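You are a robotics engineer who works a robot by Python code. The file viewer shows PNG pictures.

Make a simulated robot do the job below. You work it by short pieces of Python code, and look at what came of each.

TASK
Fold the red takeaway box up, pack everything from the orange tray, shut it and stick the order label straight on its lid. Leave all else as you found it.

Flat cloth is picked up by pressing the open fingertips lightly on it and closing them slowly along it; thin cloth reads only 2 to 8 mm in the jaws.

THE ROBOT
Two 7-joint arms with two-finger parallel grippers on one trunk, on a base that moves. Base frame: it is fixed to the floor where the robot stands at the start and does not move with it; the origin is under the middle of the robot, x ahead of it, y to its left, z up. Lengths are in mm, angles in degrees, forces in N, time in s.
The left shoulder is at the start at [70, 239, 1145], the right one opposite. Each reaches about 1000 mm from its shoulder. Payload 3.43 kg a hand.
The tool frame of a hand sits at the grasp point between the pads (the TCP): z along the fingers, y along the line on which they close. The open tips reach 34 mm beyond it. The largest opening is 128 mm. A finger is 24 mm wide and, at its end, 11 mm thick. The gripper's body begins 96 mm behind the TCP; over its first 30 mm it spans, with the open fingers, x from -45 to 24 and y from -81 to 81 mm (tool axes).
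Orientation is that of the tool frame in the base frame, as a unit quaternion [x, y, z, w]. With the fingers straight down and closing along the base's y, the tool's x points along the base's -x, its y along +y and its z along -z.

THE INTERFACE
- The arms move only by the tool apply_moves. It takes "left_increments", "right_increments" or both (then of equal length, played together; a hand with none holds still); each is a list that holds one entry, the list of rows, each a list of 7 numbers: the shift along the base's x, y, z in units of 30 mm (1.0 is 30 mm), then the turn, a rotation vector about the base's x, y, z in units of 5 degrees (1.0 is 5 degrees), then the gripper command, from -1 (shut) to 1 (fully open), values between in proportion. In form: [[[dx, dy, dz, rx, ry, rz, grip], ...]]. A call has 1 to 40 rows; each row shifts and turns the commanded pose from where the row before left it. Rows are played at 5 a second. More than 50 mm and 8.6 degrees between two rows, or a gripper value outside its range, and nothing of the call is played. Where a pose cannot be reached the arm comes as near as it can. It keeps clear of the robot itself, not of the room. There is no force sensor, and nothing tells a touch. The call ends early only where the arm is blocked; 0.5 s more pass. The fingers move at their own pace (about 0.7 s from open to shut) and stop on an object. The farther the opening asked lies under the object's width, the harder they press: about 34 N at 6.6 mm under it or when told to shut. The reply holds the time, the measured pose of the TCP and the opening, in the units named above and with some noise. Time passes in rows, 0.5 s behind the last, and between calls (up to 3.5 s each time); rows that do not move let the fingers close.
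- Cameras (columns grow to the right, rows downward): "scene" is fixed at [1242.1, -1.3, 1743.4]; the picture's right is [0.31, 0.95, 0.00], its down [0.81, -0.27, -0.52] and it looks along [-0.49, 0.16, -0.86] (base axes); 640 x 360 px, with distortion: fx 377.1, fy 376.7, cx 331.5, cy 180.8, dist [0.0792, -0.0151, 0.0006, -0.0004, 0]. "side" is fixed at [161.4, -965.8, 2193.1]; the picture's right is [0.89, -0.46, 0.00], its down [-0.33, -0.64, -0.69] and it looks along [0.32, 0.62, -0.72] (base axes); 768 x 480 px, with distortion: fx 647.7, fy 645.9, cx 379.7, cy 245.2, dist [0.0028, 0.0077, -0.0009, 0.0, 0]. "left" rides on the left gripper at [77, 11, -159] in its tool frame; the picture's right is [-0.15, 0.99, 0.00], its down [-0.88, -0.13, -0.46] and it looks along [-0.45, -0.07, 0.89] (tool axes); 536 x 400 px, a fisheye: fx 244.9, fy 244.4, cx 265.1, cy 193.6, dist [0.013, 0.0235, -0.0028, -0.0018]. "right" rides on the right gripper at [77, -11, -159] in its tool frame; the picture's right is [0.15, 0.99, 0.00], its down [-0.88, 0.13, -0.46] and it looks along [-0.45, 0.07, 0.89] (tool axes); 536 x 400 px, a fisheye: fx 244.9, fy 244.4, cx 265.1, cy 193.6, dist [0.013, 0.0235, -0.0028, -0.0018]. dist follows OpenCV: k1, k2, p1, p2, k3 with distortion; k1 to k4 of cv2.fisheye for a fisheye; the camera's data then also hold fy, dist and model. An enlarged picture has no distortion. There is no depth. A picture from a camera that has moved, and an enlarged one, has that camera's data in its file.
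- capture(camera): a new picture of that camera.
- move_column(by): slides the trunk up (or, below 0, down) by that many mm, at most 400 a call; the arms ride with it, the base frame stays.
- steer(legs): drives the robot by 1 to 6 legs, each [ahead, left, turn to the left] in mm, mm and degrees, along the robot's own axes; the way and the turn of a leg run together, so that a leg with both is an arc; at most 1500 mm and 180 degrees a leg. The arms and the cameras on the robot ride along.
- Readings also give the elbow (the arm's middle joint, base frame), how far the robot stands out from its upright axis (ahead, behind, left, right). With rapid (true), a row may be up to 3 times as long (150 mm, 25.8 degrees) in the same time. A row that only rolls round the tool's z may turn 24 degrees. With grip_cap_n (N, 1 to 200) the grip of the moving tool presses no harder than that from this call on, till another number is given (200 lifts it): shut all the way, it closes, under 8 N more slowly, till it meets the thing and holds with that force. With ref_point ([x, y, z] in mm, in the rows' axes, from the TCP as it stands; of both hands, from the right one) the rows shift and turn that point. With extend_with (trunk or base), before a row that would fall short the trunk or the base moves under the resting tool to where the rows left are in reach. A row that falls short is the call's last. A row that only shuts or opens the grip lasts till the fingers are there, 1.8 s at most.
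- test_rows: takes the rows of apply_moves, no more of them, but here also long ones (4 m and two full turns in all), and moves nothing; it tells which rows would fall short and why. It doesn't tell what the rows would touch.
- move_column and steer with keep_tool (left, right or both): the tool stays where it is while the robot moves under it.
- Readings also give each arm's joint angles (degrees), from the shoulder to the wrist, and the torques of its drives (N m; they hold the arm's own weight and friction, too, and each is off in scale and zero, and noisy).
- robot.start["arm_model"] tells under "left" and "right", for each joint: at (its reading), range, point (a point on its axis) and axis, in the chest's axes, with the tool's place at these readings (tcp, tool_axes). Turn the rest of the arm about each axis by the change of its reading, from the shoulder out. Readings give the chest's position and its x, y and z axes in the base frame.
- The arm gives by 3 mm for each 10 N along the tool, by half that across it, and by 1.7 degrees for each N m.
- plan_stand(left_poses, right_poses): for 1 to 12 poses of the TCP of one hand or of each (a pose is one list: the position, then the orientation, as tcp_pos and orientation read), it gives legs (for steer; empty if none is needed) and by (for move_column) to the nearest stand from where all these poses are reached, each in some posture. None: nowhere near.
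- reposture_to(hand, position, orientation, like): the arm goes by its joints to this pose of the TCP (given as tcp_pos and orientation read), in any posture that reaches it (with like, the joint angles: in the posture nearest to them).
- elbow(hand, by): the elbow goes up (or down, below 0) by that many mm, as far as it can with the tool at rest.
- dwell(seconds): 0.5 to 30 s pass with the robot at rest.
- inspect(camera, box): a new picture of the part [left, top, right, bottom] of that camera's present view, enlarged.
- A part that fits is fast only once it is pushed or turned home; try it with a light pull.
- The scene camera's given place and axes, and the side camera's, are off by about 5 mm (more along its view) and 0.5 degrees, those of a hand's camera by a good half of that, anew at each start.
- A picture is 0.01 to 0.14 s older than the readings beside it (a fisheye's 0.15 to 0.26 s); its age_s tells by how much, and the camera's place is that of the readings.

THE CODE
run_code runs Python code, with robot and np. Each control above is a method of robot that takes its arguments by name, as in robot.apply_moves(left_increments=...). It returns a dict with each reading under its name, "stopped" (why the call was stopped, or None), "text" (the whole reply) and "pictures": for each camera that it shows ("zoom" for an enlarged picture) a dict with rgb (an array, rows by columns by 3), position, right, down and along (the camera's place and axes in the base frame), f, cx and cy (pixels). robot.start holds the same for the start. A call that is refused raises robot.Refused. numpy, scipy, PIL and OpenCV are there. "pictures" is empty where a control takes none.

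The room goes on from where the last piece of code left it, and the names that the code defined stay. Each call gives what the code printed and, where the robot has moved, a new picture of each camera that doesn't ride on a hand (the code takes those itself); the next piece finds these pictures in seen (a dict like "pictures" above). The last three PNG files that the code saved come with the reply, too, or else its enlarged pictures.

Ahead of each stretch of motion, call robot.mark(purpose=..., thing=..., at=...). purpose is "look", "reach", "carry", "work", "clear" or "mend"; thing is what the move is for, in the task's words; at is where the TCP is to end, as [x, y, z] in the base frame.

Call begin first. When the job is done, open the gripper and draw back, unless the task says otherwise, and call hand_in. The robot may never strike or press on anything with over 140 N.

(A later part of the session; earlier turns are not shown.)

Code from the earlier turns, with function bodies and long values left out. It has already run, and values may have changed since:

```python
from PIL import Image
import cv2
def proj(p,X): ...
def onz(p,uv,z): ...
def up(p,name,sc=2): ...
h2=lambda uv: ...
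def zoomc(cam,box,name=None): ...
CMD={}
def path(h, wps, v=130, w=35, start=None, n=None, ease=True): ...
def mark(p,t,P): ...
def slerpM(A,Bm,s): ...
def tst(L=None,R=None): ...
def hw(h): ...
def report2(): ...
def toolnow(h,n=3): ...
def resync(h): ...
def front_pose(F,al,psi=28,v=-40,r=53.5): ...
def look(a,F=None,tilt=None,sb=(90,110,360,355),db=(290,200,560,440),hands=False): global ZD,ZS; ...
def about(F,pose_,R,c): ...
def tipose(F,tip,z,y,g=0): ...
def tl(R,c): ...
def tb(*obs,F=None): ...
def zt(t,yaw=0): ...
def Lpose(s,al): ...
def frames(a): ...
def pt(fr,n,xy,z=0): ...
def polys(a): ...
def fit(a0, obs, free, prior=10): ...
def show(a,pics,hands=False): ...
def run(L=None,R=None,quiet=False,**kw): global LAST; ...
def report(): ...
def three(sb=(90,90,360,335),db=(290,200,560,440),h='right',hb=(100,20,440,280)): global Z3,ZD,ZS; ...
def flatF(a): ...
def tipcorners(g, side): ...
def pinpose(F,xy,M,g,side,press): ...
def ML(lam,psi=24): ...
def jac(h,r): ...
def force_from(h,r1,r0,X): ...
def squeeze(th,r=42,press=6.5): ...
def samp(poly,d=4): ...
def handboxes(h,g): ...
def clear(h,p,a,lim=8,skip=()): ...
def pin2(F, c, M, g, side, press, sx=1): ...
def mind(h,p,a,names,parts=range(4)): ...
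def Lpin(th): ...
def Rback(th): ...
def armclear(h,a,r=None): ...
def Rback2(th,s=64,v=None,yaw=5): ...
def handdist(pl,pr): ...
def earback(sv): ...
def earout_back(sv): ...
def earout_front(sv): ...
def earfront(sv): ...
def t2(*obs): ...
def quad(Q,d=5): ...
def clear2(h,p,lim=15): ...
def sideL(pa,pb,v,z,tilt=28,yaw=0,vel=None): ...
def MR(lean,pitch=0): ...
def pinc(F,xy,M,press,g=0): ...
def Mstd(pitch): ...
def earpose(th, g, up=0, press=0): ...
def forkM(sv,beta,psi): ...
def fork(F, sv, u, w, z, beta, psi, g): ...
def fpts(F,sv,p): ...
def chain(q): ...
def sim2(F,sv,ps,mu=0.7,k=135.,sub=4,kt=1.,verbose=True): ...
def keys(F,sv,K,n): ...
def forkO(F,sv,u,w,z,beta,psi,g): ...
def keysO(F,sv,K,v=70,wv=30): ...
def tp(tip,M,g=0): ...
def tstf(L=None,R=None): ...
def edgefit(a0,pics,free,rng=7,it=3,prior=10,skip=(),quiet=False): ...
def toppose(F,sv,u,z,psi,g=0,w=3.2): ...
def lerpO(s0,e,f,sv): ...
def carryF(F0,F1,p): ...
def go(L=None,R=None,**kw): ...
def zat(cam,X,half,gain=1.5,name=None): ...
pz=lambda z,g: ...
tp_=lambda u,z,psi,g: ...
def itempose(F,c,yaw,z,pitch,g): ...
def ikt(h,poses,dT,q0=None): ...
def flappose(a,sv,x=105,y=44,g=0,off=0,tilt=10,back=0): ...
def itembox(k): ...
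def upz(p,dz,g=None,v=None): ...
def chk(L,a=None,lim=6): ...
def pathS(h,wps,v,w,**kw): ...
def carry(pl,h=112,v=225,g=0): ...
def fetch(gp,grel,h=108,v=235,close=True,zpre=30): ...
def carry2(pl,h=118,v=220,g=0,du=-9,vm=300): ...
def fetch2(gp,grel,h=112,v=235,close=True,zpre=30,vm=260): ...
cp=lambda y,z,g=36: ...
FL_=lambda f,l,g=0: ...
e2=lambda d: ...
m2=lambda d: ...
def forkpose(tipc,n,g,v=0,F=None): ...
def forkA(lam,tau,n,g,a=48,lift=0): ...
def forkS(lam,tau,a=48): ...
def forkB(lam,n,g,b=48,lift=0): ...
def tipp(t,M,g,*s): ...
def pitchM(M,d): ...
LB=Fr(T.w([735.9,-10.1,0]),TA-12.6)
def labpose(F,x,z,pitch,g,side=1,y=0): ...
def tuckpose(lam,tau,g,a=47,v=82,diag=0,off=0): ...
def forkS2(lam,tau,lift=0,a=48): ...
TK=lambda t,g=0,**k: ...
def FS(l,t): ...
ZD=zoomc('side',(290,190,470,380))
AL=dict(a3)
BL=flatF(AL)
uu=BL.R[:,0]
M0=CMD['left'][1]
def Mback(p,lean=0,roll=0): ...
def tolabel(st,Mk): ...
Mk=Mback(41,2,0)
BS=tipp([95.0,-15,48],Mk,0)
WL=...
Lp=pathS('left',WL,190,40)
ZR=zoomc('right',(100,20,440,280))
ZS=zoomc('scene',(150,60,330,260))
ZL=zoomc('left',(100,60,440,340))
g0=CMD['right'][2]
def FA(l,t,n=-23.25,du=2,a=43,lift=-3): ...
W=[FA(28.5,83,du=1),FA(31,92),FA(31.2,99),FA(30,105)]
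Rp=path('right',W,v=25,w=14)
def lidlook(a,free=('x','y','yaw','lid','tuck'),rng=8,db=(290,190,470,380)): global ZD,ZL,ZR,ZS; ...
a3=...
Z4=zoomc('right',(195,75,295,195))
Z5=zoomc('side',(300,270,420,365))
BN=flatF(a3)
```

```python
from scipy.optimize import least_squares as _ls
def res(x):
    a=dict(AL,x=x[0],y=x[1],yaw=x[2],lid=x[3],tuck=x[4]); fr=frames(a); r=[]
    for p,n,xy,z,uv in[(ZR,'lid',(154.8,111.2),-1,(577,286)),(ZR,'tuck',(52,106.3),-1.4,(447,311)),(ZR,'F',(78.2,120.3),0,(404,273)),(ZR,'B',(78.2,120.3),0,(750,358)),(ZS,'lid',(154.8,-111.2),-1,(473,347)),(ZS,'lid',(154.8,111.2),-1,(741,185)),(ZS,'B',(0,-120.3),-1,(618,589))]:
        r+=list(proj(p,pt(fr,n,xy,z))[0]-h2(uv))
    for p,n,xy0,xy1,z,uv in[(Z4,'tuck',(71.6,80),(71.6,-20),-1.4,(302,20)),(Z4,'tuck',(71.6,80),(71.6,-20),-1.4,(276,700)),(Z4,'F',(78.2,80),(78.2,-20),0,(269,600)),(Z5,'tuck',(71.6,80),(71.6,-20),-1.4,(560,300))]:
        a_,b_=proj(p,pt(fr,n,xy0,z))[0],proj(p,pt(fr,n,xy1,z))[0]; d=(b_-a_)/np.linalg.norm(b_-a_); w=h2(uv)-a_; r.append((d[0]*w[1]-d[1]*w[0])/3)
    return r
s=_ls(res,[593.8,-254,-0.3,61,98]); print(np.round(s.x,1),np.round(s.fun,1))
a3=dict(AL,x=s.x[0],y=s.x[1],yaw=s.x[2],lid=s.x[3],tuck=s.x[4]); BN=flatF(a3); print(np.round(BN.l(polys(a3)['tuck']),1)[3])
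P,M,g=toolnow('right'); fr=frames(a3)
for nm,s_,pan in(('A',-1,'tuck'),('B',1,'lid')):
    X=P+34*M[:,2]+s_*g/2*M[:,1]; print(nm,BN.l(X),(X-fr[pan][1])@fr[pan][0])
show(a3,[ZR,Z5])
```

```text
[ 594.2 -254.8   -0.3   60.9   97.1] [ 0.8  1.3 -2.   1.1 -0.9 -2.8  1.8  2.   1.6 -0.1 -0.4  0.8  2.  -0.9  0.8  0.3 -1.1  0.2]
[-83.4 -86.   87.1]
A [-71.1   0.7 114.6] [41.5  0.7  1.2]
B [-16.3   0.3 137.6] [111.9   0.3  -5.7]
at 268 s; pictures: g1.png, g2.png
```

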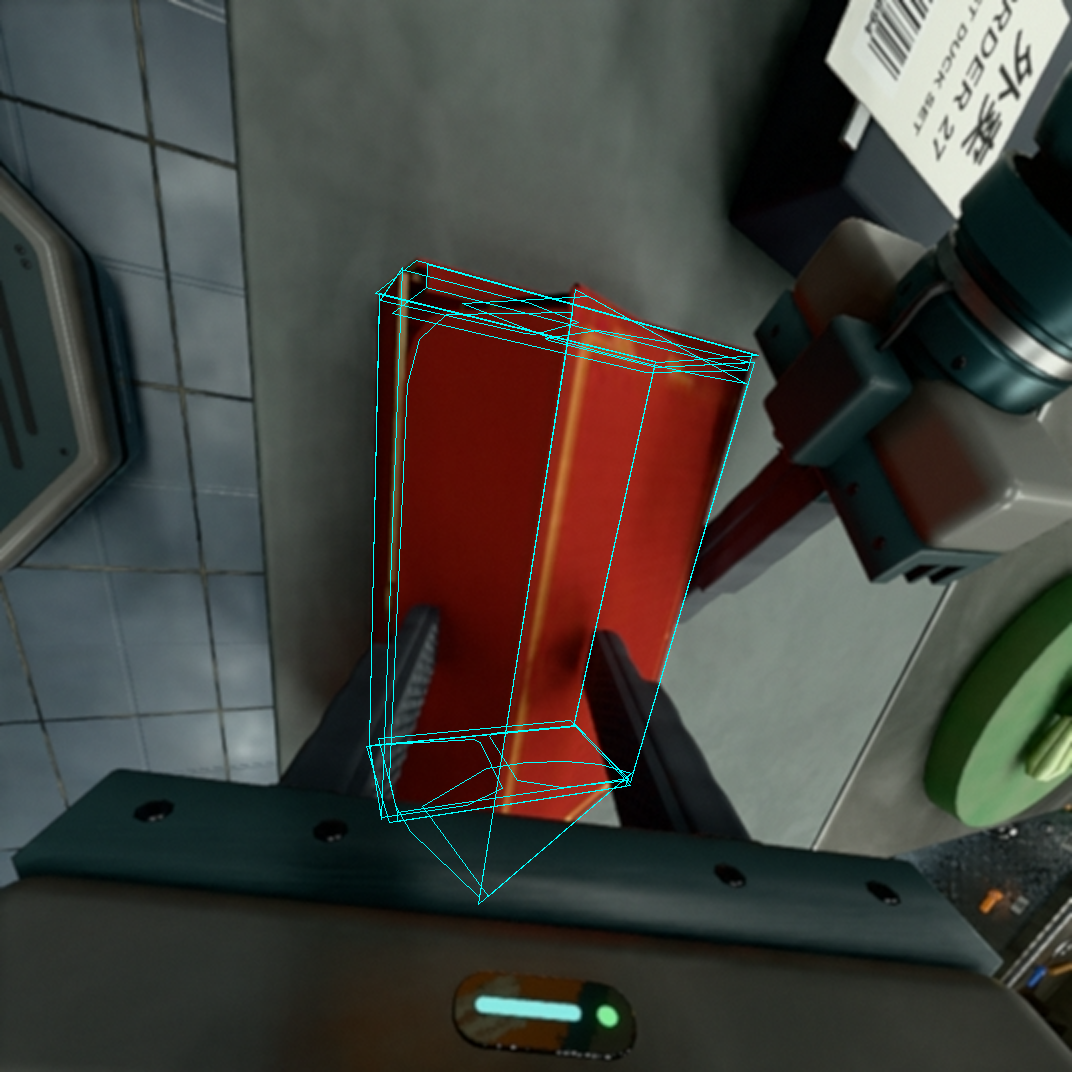

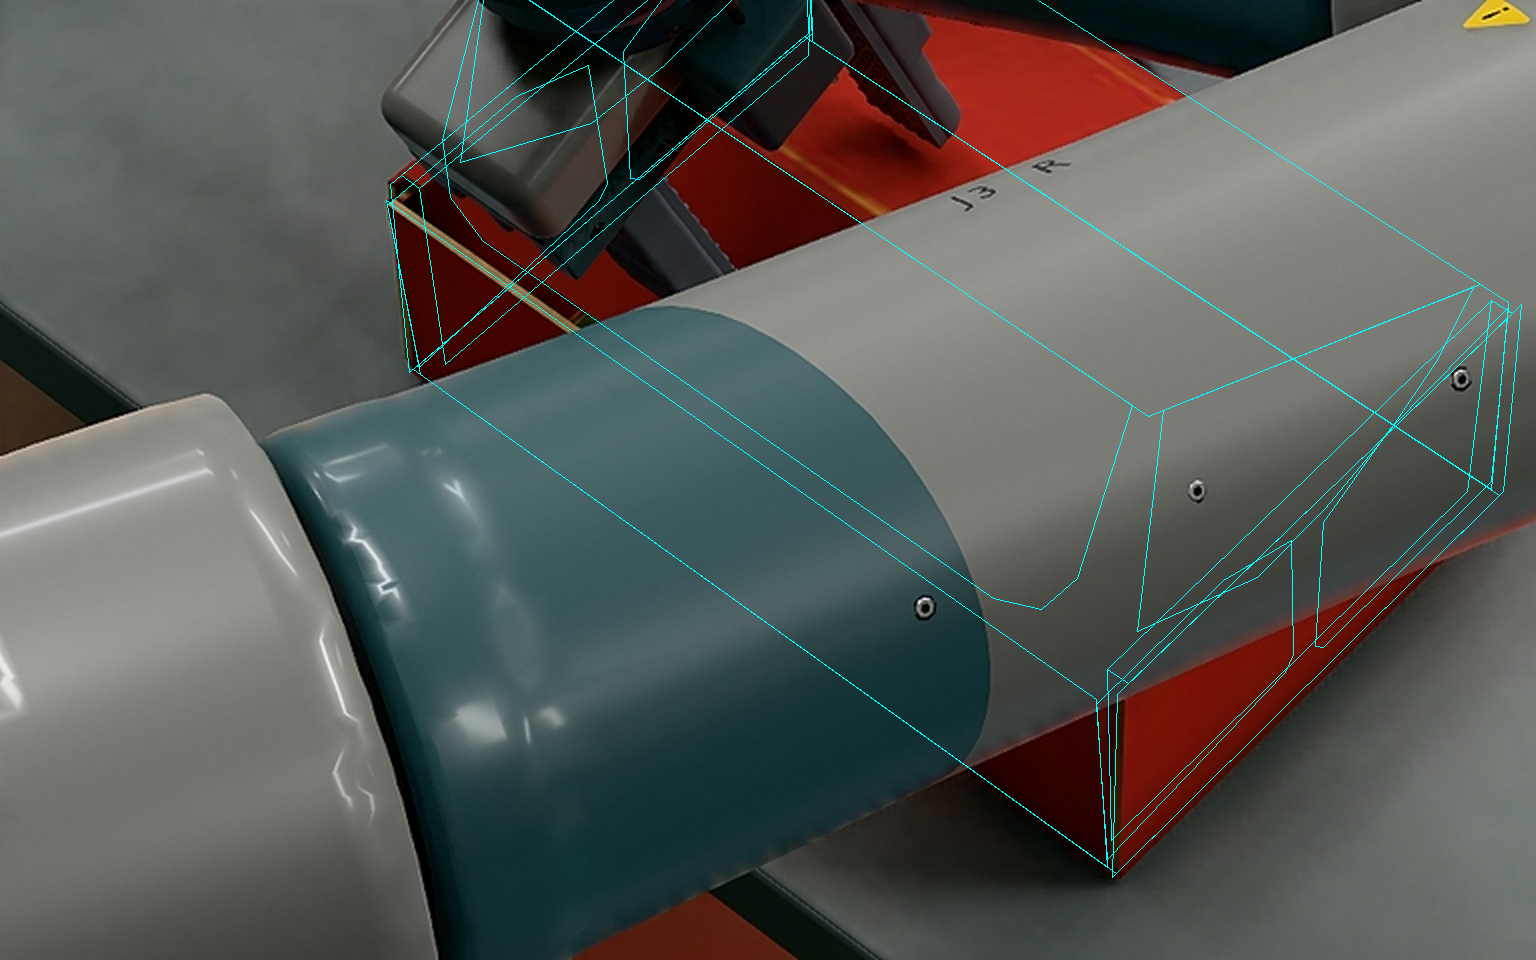

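```python
AL=a3; BL=flatF(AL); vv=BL.R[:,1]; uu=BL.R[:,0]
ref=forkA(29.1,97.1,-23.25,g0,41.5,0); c0=CMD['right']; dlt=c0[0]-ref[0]; print(dlt@BL.R)
def FD(l,t,n): p=forkA(l,t,n,g0,41.5,0); return (p[0]+dlt,p[1]@ref[1].T@c0[1],g0)
S=[(29,101,-23.25),(28.3,104.5,-23.25),(25.5,105,-24.5),(21.5,104.5,-26.5)]
W=[FD(*s_) for s_ in S]
for p,(l,t,n) in zip(W,S): print(BL.l(p[0]),clear('right',(p[0]-dlt,p[1],p[2]),dict(AL,lid=90-l,tuck=t),12))
Rp=path('right',W,v=25,w=14)
mark('work',"front tuck of the lid, going inside the front wall",Rp[-1][0]); go(None,Rp)
robot.capture(camera='right'); ZR=zoomc('right',(100,20,440,280)); Z5=zoomc('side',(300,270,420,365)); ZS=zoomc('scene',(150,60,330,260))
show(dict(AL,lid=68.5,tuck=104),[ZR,Z5]); up(ZR,'g3.png')
```

```text
[ 6.5  1.6 -1.9]
[-50.8   1.6 155.2] tip+/lid 4, tip-/tuck 1
[-48.8   1.6 152.6] tip+/lid 4, tip-/tuck 1
[-50.9   1.6 145.5] tip+/lid 4, tip-/tuck 1
[-54.2   1.6 135.6] tip-/F 10, tip+/lid 2, tip-/tuck 1
t 269.6
left box [118.8  14.   70.2] err [ 3.4  2.4 -0.1] rot [-0.4  0.  -0.3] gap 0.2 q [90, 7, -144, 68, -151, -29, 148] tq [31.0, -0.87, 5.26, -1.41, 0.3, -1.0, 0.12]
right box [-32.1  -0.1 135.7] err [-3.4 -1.5  0.1] rot [0.3 0.6 0.3] gap 59.0 q [86, 25, -112, 125, -133, 81, 20] tq [24.16, -0.2, 10.84, 0.4, -0.95, 0.68, 0.12]
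at 270 s; pictures: scene, side, g1.png, g2.png, g3.png
```

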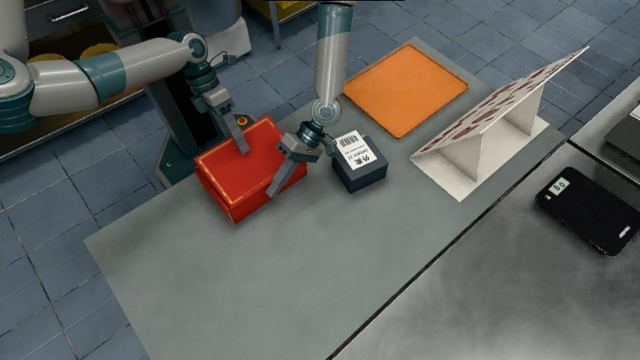

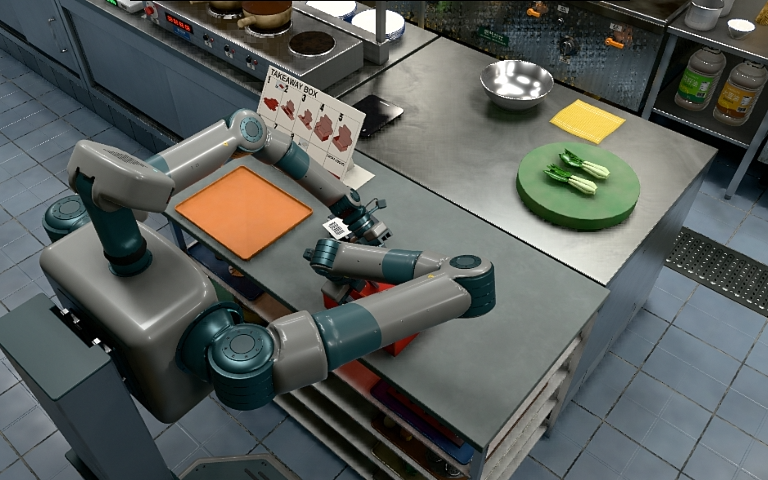

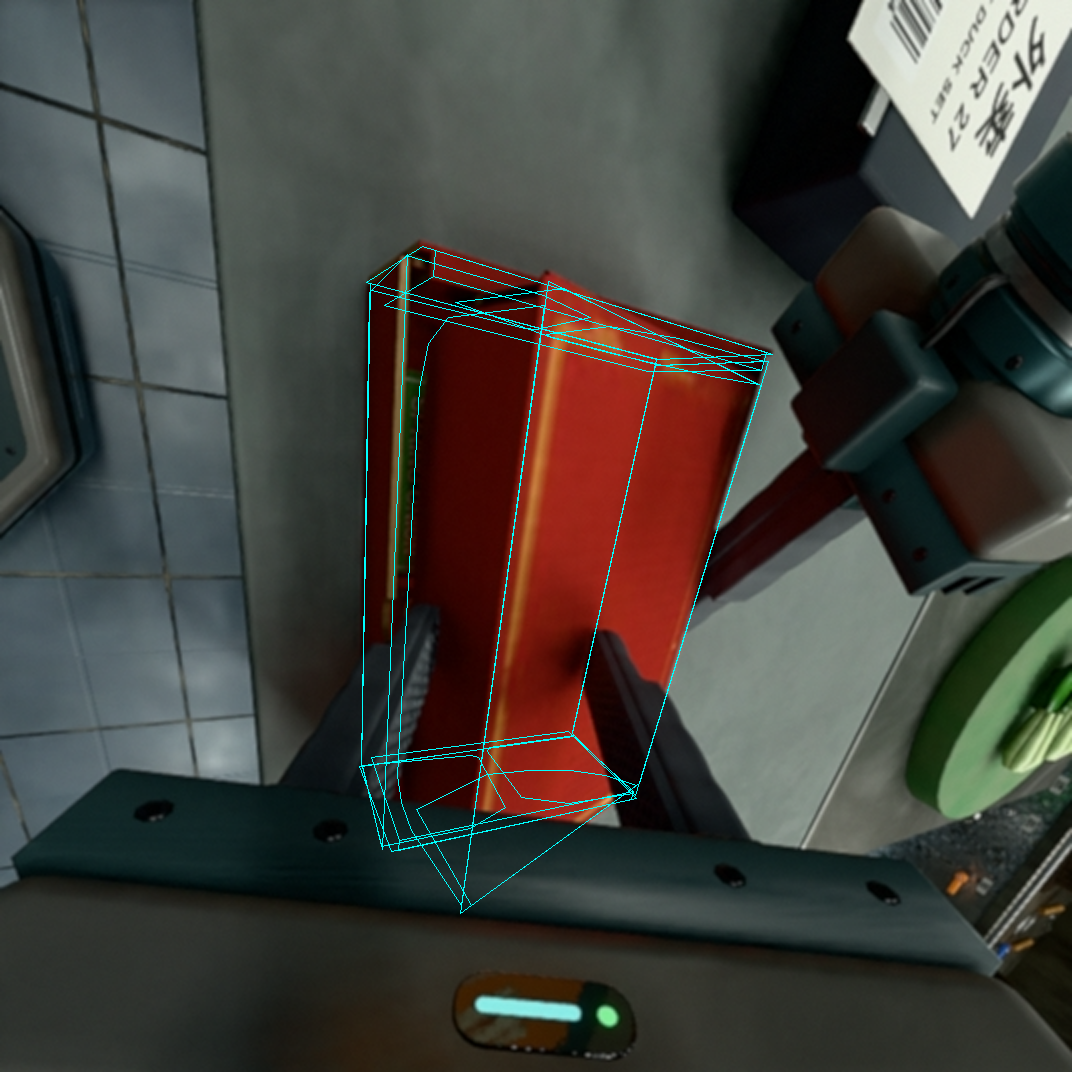

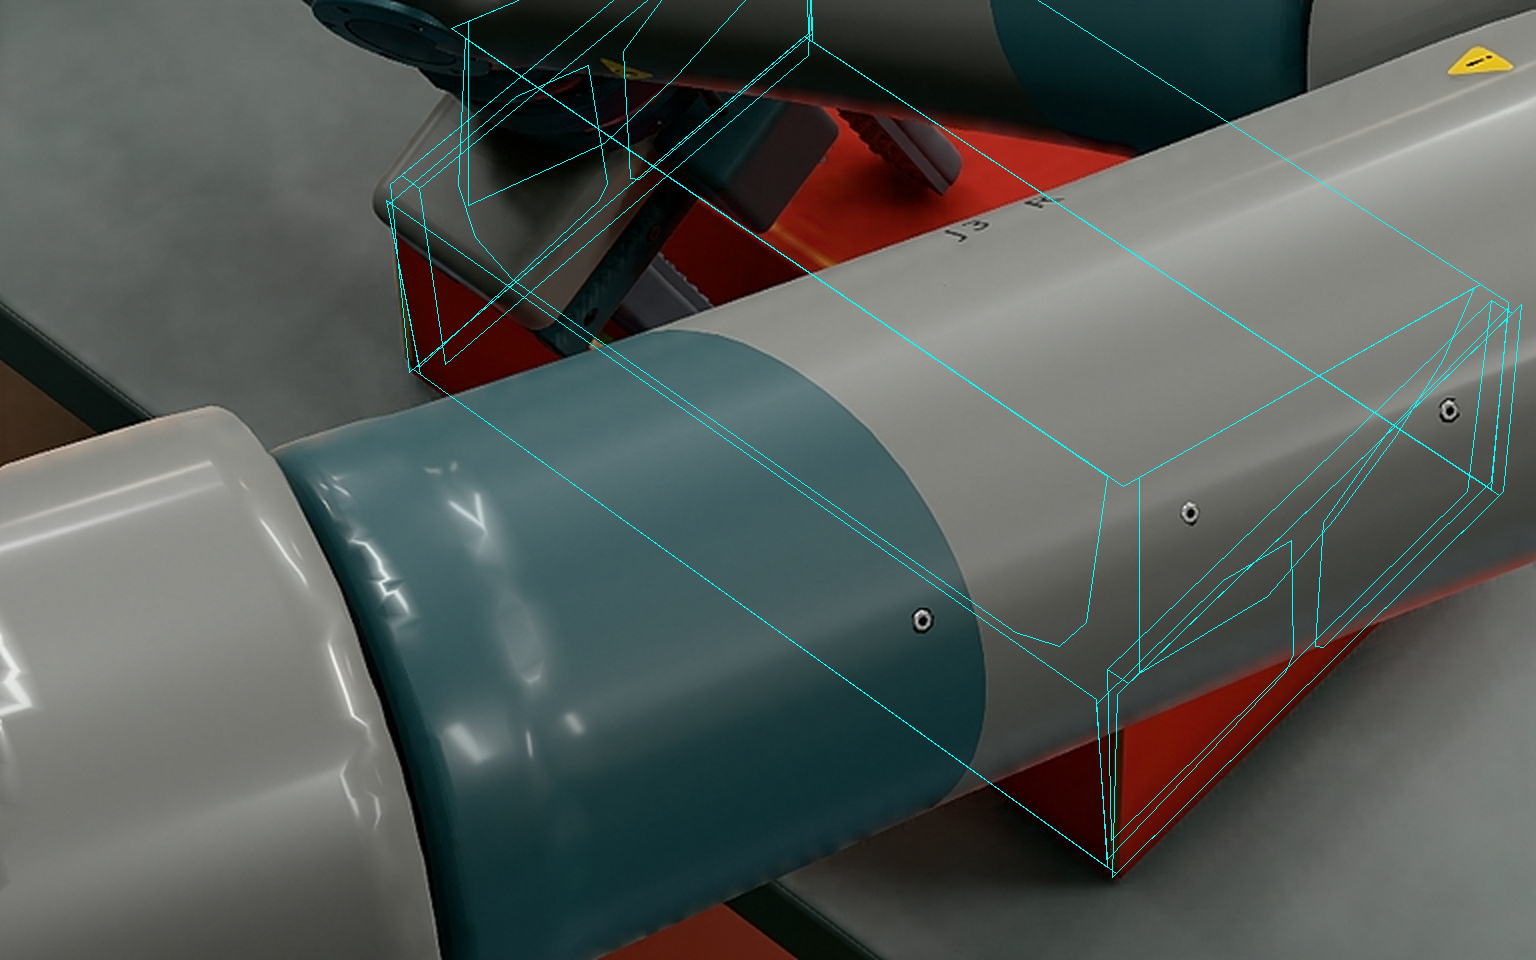

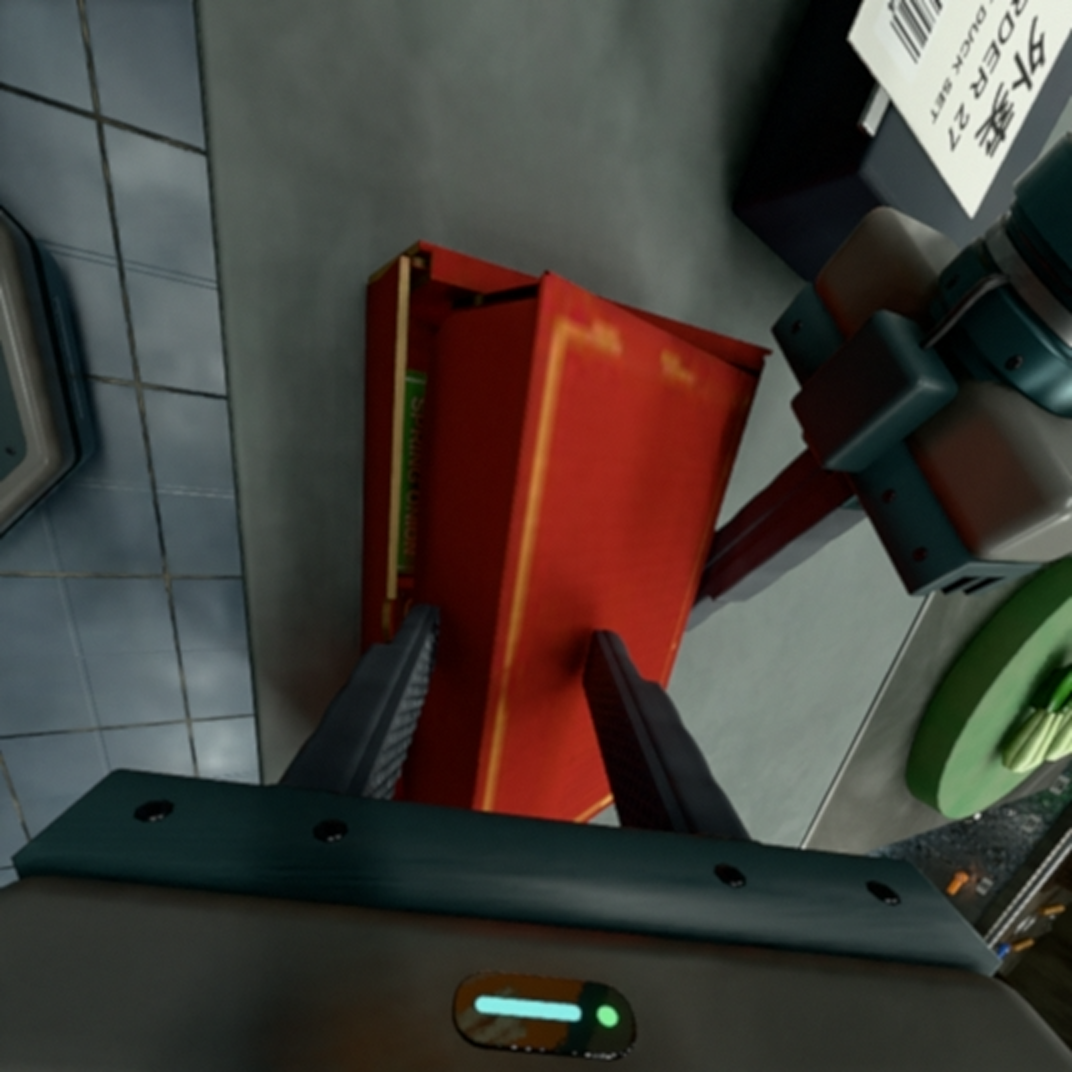

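```python
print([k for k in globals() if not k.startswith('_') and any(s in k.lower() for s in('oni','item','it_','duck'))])
Z4=zoomc('right',(200,100,290,200))
Image.fromarray(np.clip(cv2.resize(Z4['rgb'],None,fx=2,fy=2,interpolation=cv2.INTER_CUBIC).astype(float)*2.6,0,255).astype(np.uint8)).save('g1.png')
print('cam',BL.l(np.array(ZR['position'])))
for z in(15,25,35):
    print(z,[np.round(BL.l(onz(ZR,h2(uv),BL.w([0,0,z])[2])).ravel(),1).tolist() for uv in[(408,371),(399,571),(410,470)]])
```

```text
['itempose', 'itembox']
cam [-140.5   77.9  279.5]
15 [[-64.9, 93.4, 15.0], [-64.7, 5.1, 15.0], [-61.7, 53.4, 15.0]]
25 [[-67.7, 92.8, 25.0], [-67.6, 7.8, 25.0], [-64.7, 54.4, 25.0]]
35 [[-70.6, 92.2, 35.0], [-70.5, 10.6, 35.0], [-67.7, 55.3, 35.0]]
at 270 s; pictures: g1.png
```

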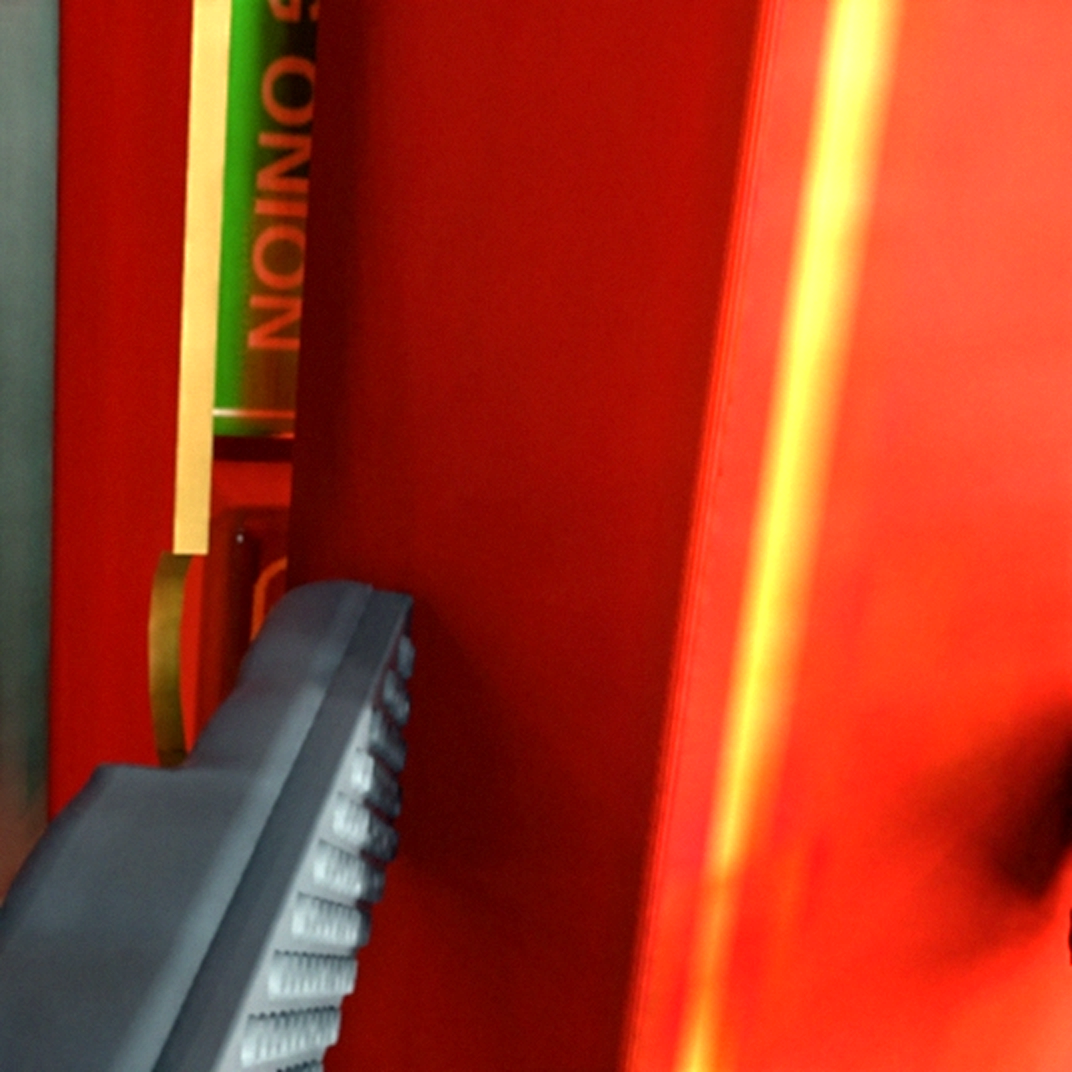

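```python
c0=CMD['right']; fr=frames(dict(AL,lid=68.5)); XB=c0[0]+34*c0[1][:,2]+g0/2*c0[1][:,1]; lb=(XB-fr['lid'][1])@fr['lid'][0]; print(lb)
bb=154.8-lb[0]
def FB(l,n,lift=0,b=None,g=None): p=forkB(l,n,g or g0,b or bb,lift); return (p[0]+1.5*vv,p[1],p[2])
W=[FB(20.5,-19,-1.5,bb+1),FB(17,-9,-1,bb+2),FB(11,1,-.5,bb+2),FB(5,7,0,bb+2)]
Rp=path('right',W,v=35,w=24)
for p in Rp: print(BL.l(p[0]),handdist(CMD['left'],p))
mark('work',"lid of the box, pressed shut",Rp[-1][0]); go(None,Rp)
robot.capture(camera='right'); ZR=zoomc('right',(100,20,440,280)); Z5=zoomc('side',(300,250,450,375)); ZS=zoomc('scene',(150,60,330,260))
show(dict(AL,lid=84,tuck=93),[ZR,Z5]); up(ZR,'g3.png')
```

```text
[99.8  1.3 -3.7]
[-53.8   1.6 135.4] (78, 'knob', 'tip+')
[-52.7   1.5 135.3] (79, 'knob', 'fing+')
[-51.1   1.5 135.7] (77, 'knob', 'fing+')
[-49.2   1.5 136.1] (74, 'knob', 'fing+')
[-47.7   1.5 135.3] (73, 'house', 'fing+')
[-46.2   1.5 132.9] (62, 'house', 'house')
[-44.5   1.5 128.9] (50, 'house', 'house')
[-43.5   1.5 125.8] (43, 'house', 'house')
t 271.6
left box [118.2  13.9  69.7] err [ 2.8  2.3 -0.6] rot [-0.5 -0.  -0.1] gap 0.2 q [90, 7, -144, 68, -151, -29, 148] tq [32.12, -1.09, 5.54, -2.6, 0.28, -0.76, 0.12]
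right box [-18.8   0.1 128. ] err [-0.8 -1.2  2.2] rot [-0.1  0.  -0.2] gap 58.2 q [86, 24, -106, 101, -90, 75, -13] tq [24.85, -1.52, 12.14, -0.29, -0.14, -0.11, -0.07]
at 272 s; pictures: scene, side, g1.png, g2.png, g3.png
```

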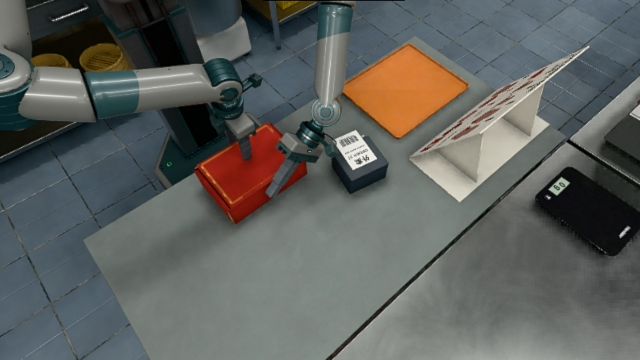

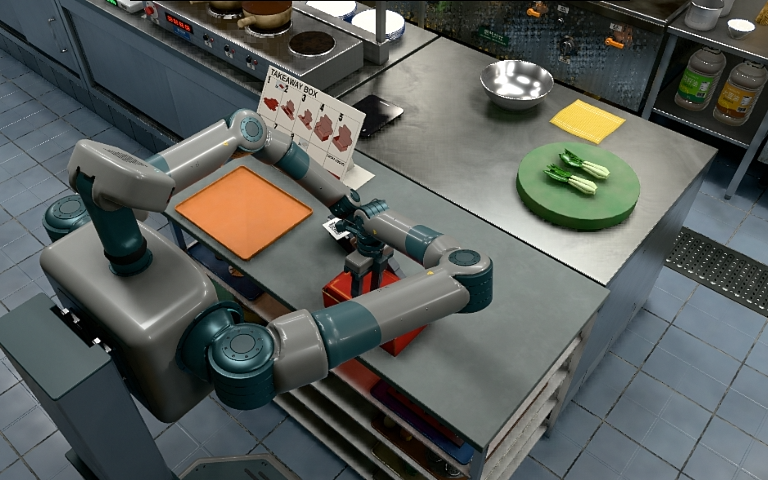

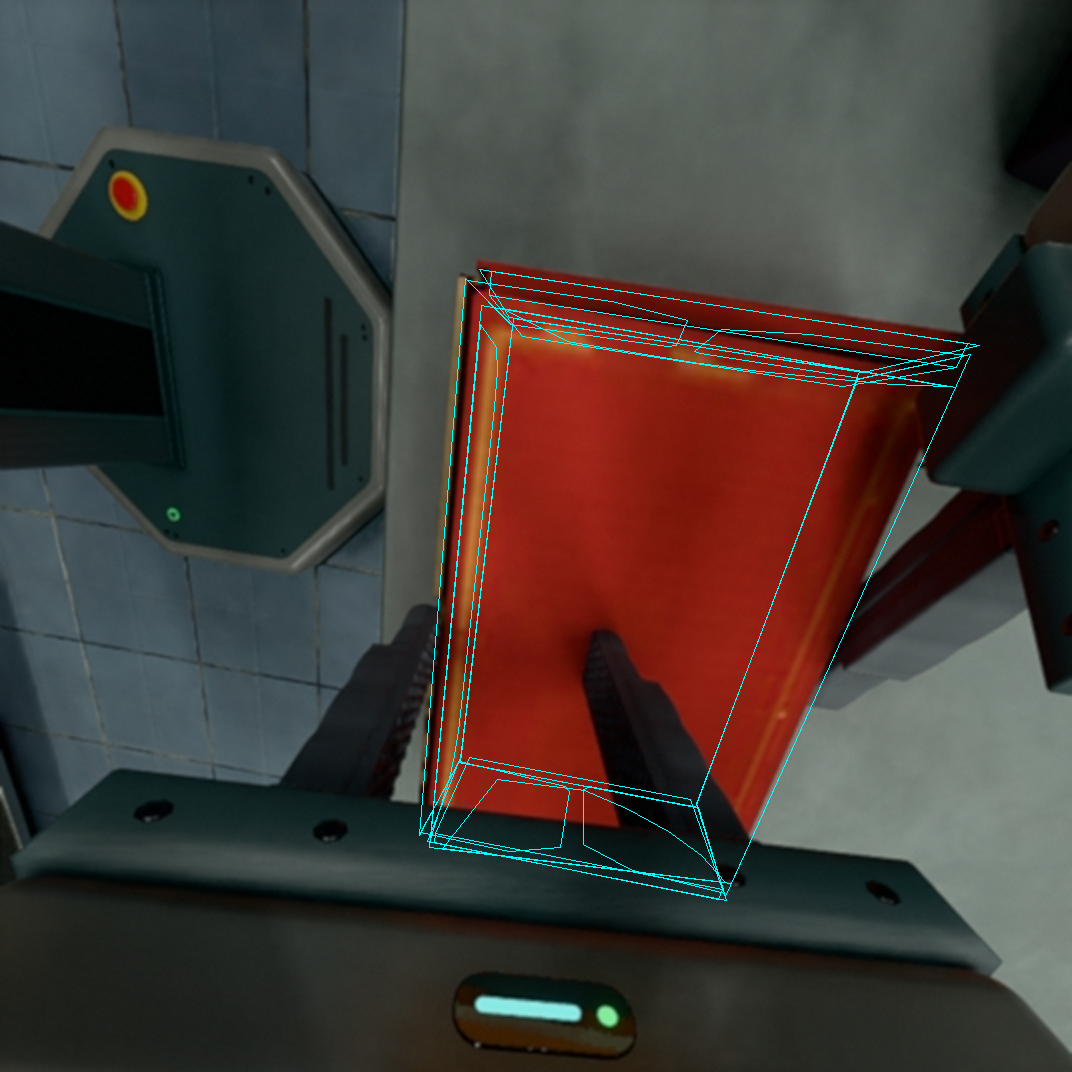

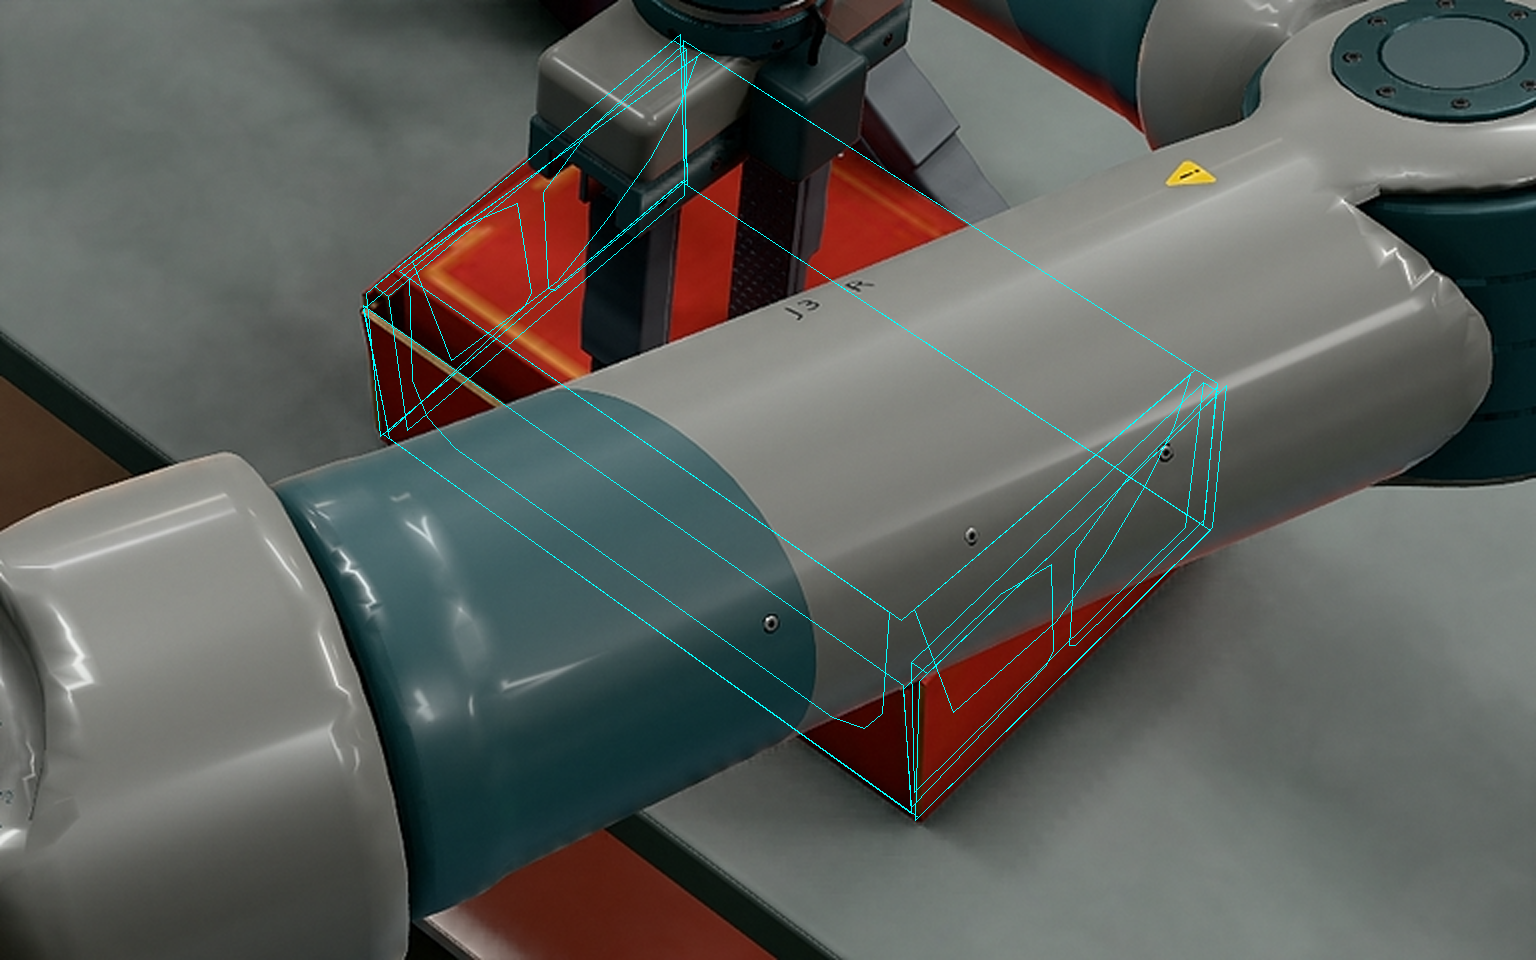

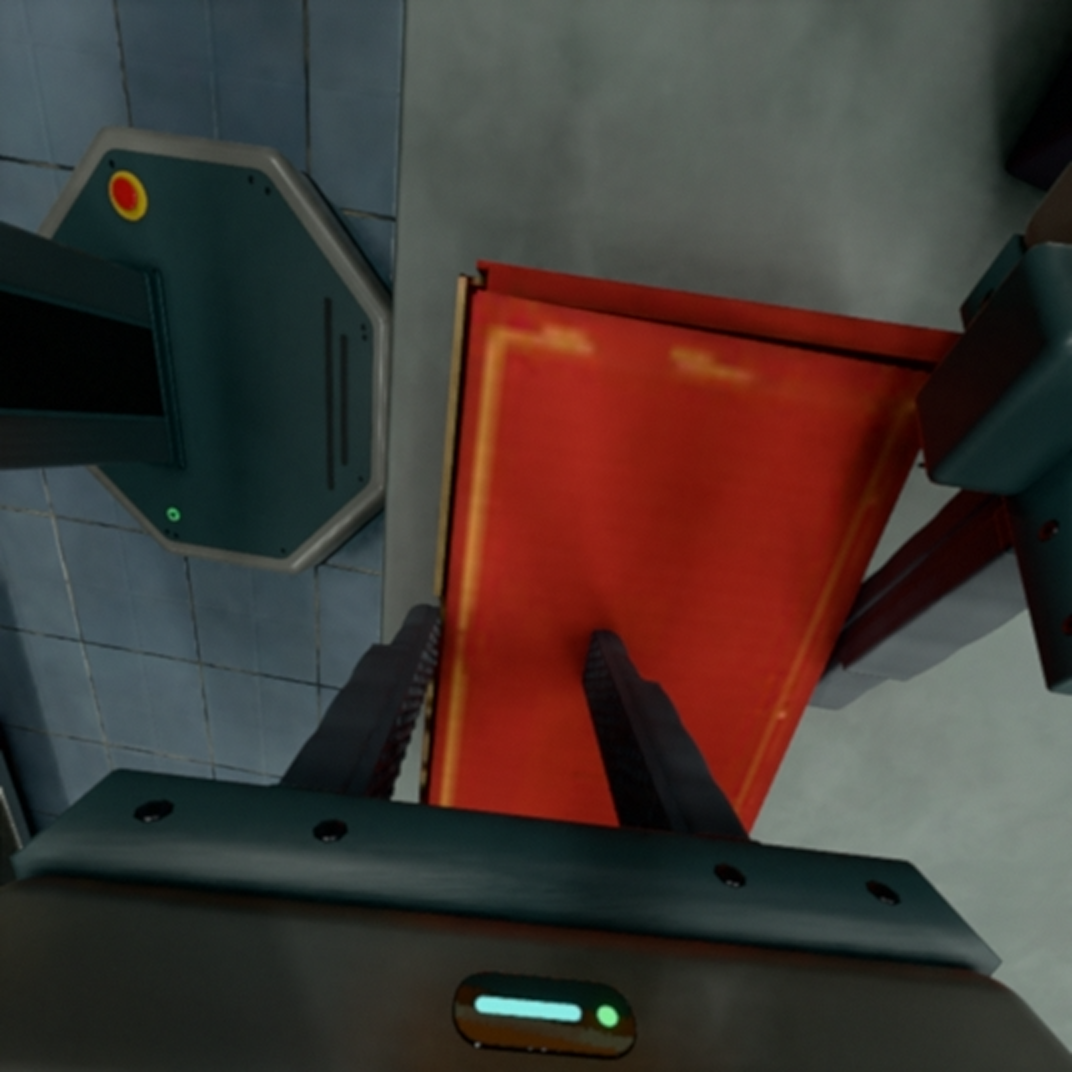

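```python
LPRE=labpose(LB,-100,96,20,26)
W=[tipp([104,12,72],Mk,0,110),tipp([108,100,135],slerpM(Mk,LPRE[1],.18),8),tipp([62,212,140],slerpM(Mk,LPRE[1],.7),20),LPRE]
Lp=pathS('left',W,190,40)
Rp=path('right',[FB(-1.6,8,0,bb+2)],v=14,w=24)
for i,p in enumerate(Lp): print(i,np.round(BL.l(p[0]+34*p[1][:,2])),clear('left',p,dict(AL,lid=88,tuck=90),10)[:80],'|',clear2('left',p,30),handdist(p,Rp[min(i,len(Rp)-1)])[0])
print(tstf(Lp,Rp))
```

```text
0 [95. -9. 54.] tip+/B 2, tip-/B 2, fing+/B 2, fing-/B 0, tip+/lid 2, tip-/lid 2, fing+/lid 2, f |  45
1 [102.   7.  68.] tip+/B 9, tip-/B 9, fing-/B 8, tip+/lid 9, tip-/lid 9, fing-/lid 8 |  54
2 [109.  30.  88.]  |  71
3 [111.  64. 117.]  |  93
4 [109.  95. 134.]  |  94
5 [104. 119. 136.]  |  97
6 [ 96. 141. 137.]  |  102
7 [ 86. 162. 138.]  |  110
8 [ 75. 183. 139.]  |  121
9 [ 66. 203. 140.]  |  133
10 [ 58. 222. 138.]  |  145
11 [ 52. 241. 126.]  |  157
12 [ 46. 258. 106.]  |  171
13 [ 43. 267.  96.]  |  179
every row is in reach
at 272 s; pictures: scene, side
```

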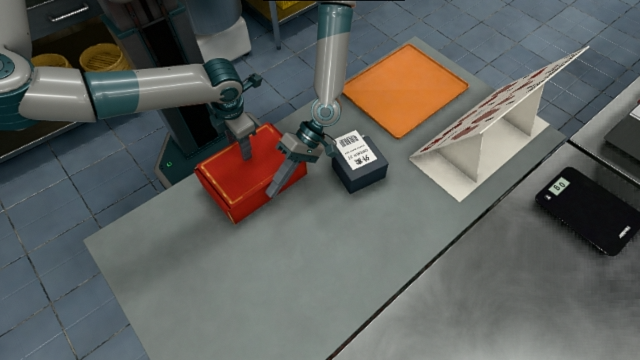

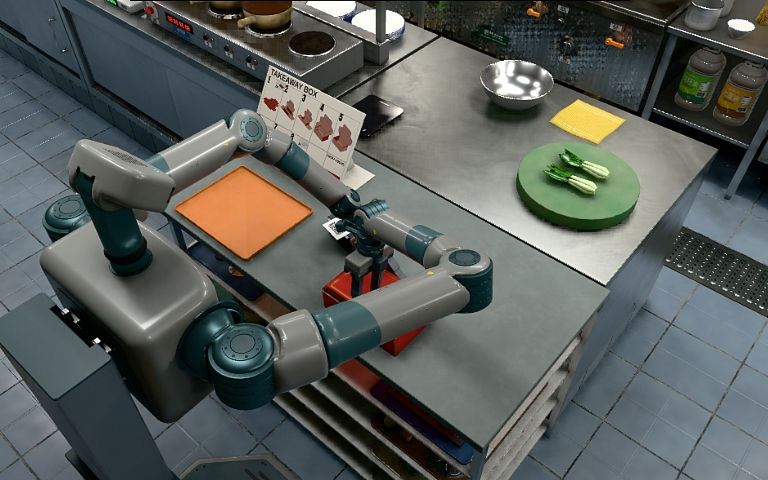

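```python
mark('work',"lid of the box, pressed home; left hand on to the order label",Rp[-1][0]); go(Lp,Rp)
robot.capture(camera='right'); ZR=zoomc('right',(100,20,440,280)); Z5=zoomc('side',(300,250,450,375)); ZS=zoomc('scene',(180,110,320,230))
show(dict(AL,lid=90,tuck=88),[ZS,Z5]); up(ZR,'g3.png'); report2()
```

```text
t 275.8
left box [ 38.  276.8 107.2] err [ 1.9  3.2 -0.4] rot [ 0.1 -0.1  0.1] gap 25.9 q [-4, 3, -1, 121, -164, 47, 78] tq [10.1, 0.24, -0.77, 8.65, 0.11, -1.1, 0.06]
right box [-19.8   0.4 116.7] err [-1.8 -0.9  0.3] rot [ 0.  -0.1  0. ] gap 58.6 q [85, 24, -106, 100, -90, 75, -14] tq [24.5, -1.18, 11.57, 1.33, 0.26, -0.02, -0.06]
left settled [ 37.6 276.1 107.5] err [ 1.5  2.6 -0.1] rot [0.3 0.  0.1]
right settled [-18.9   0.  117.2] err [-0.9 -1.3  0.9] rot [ 0.1 -0.3  0. ]
at 276 s; pictures: scene, side, g1.png, g2.png, g3.png
```

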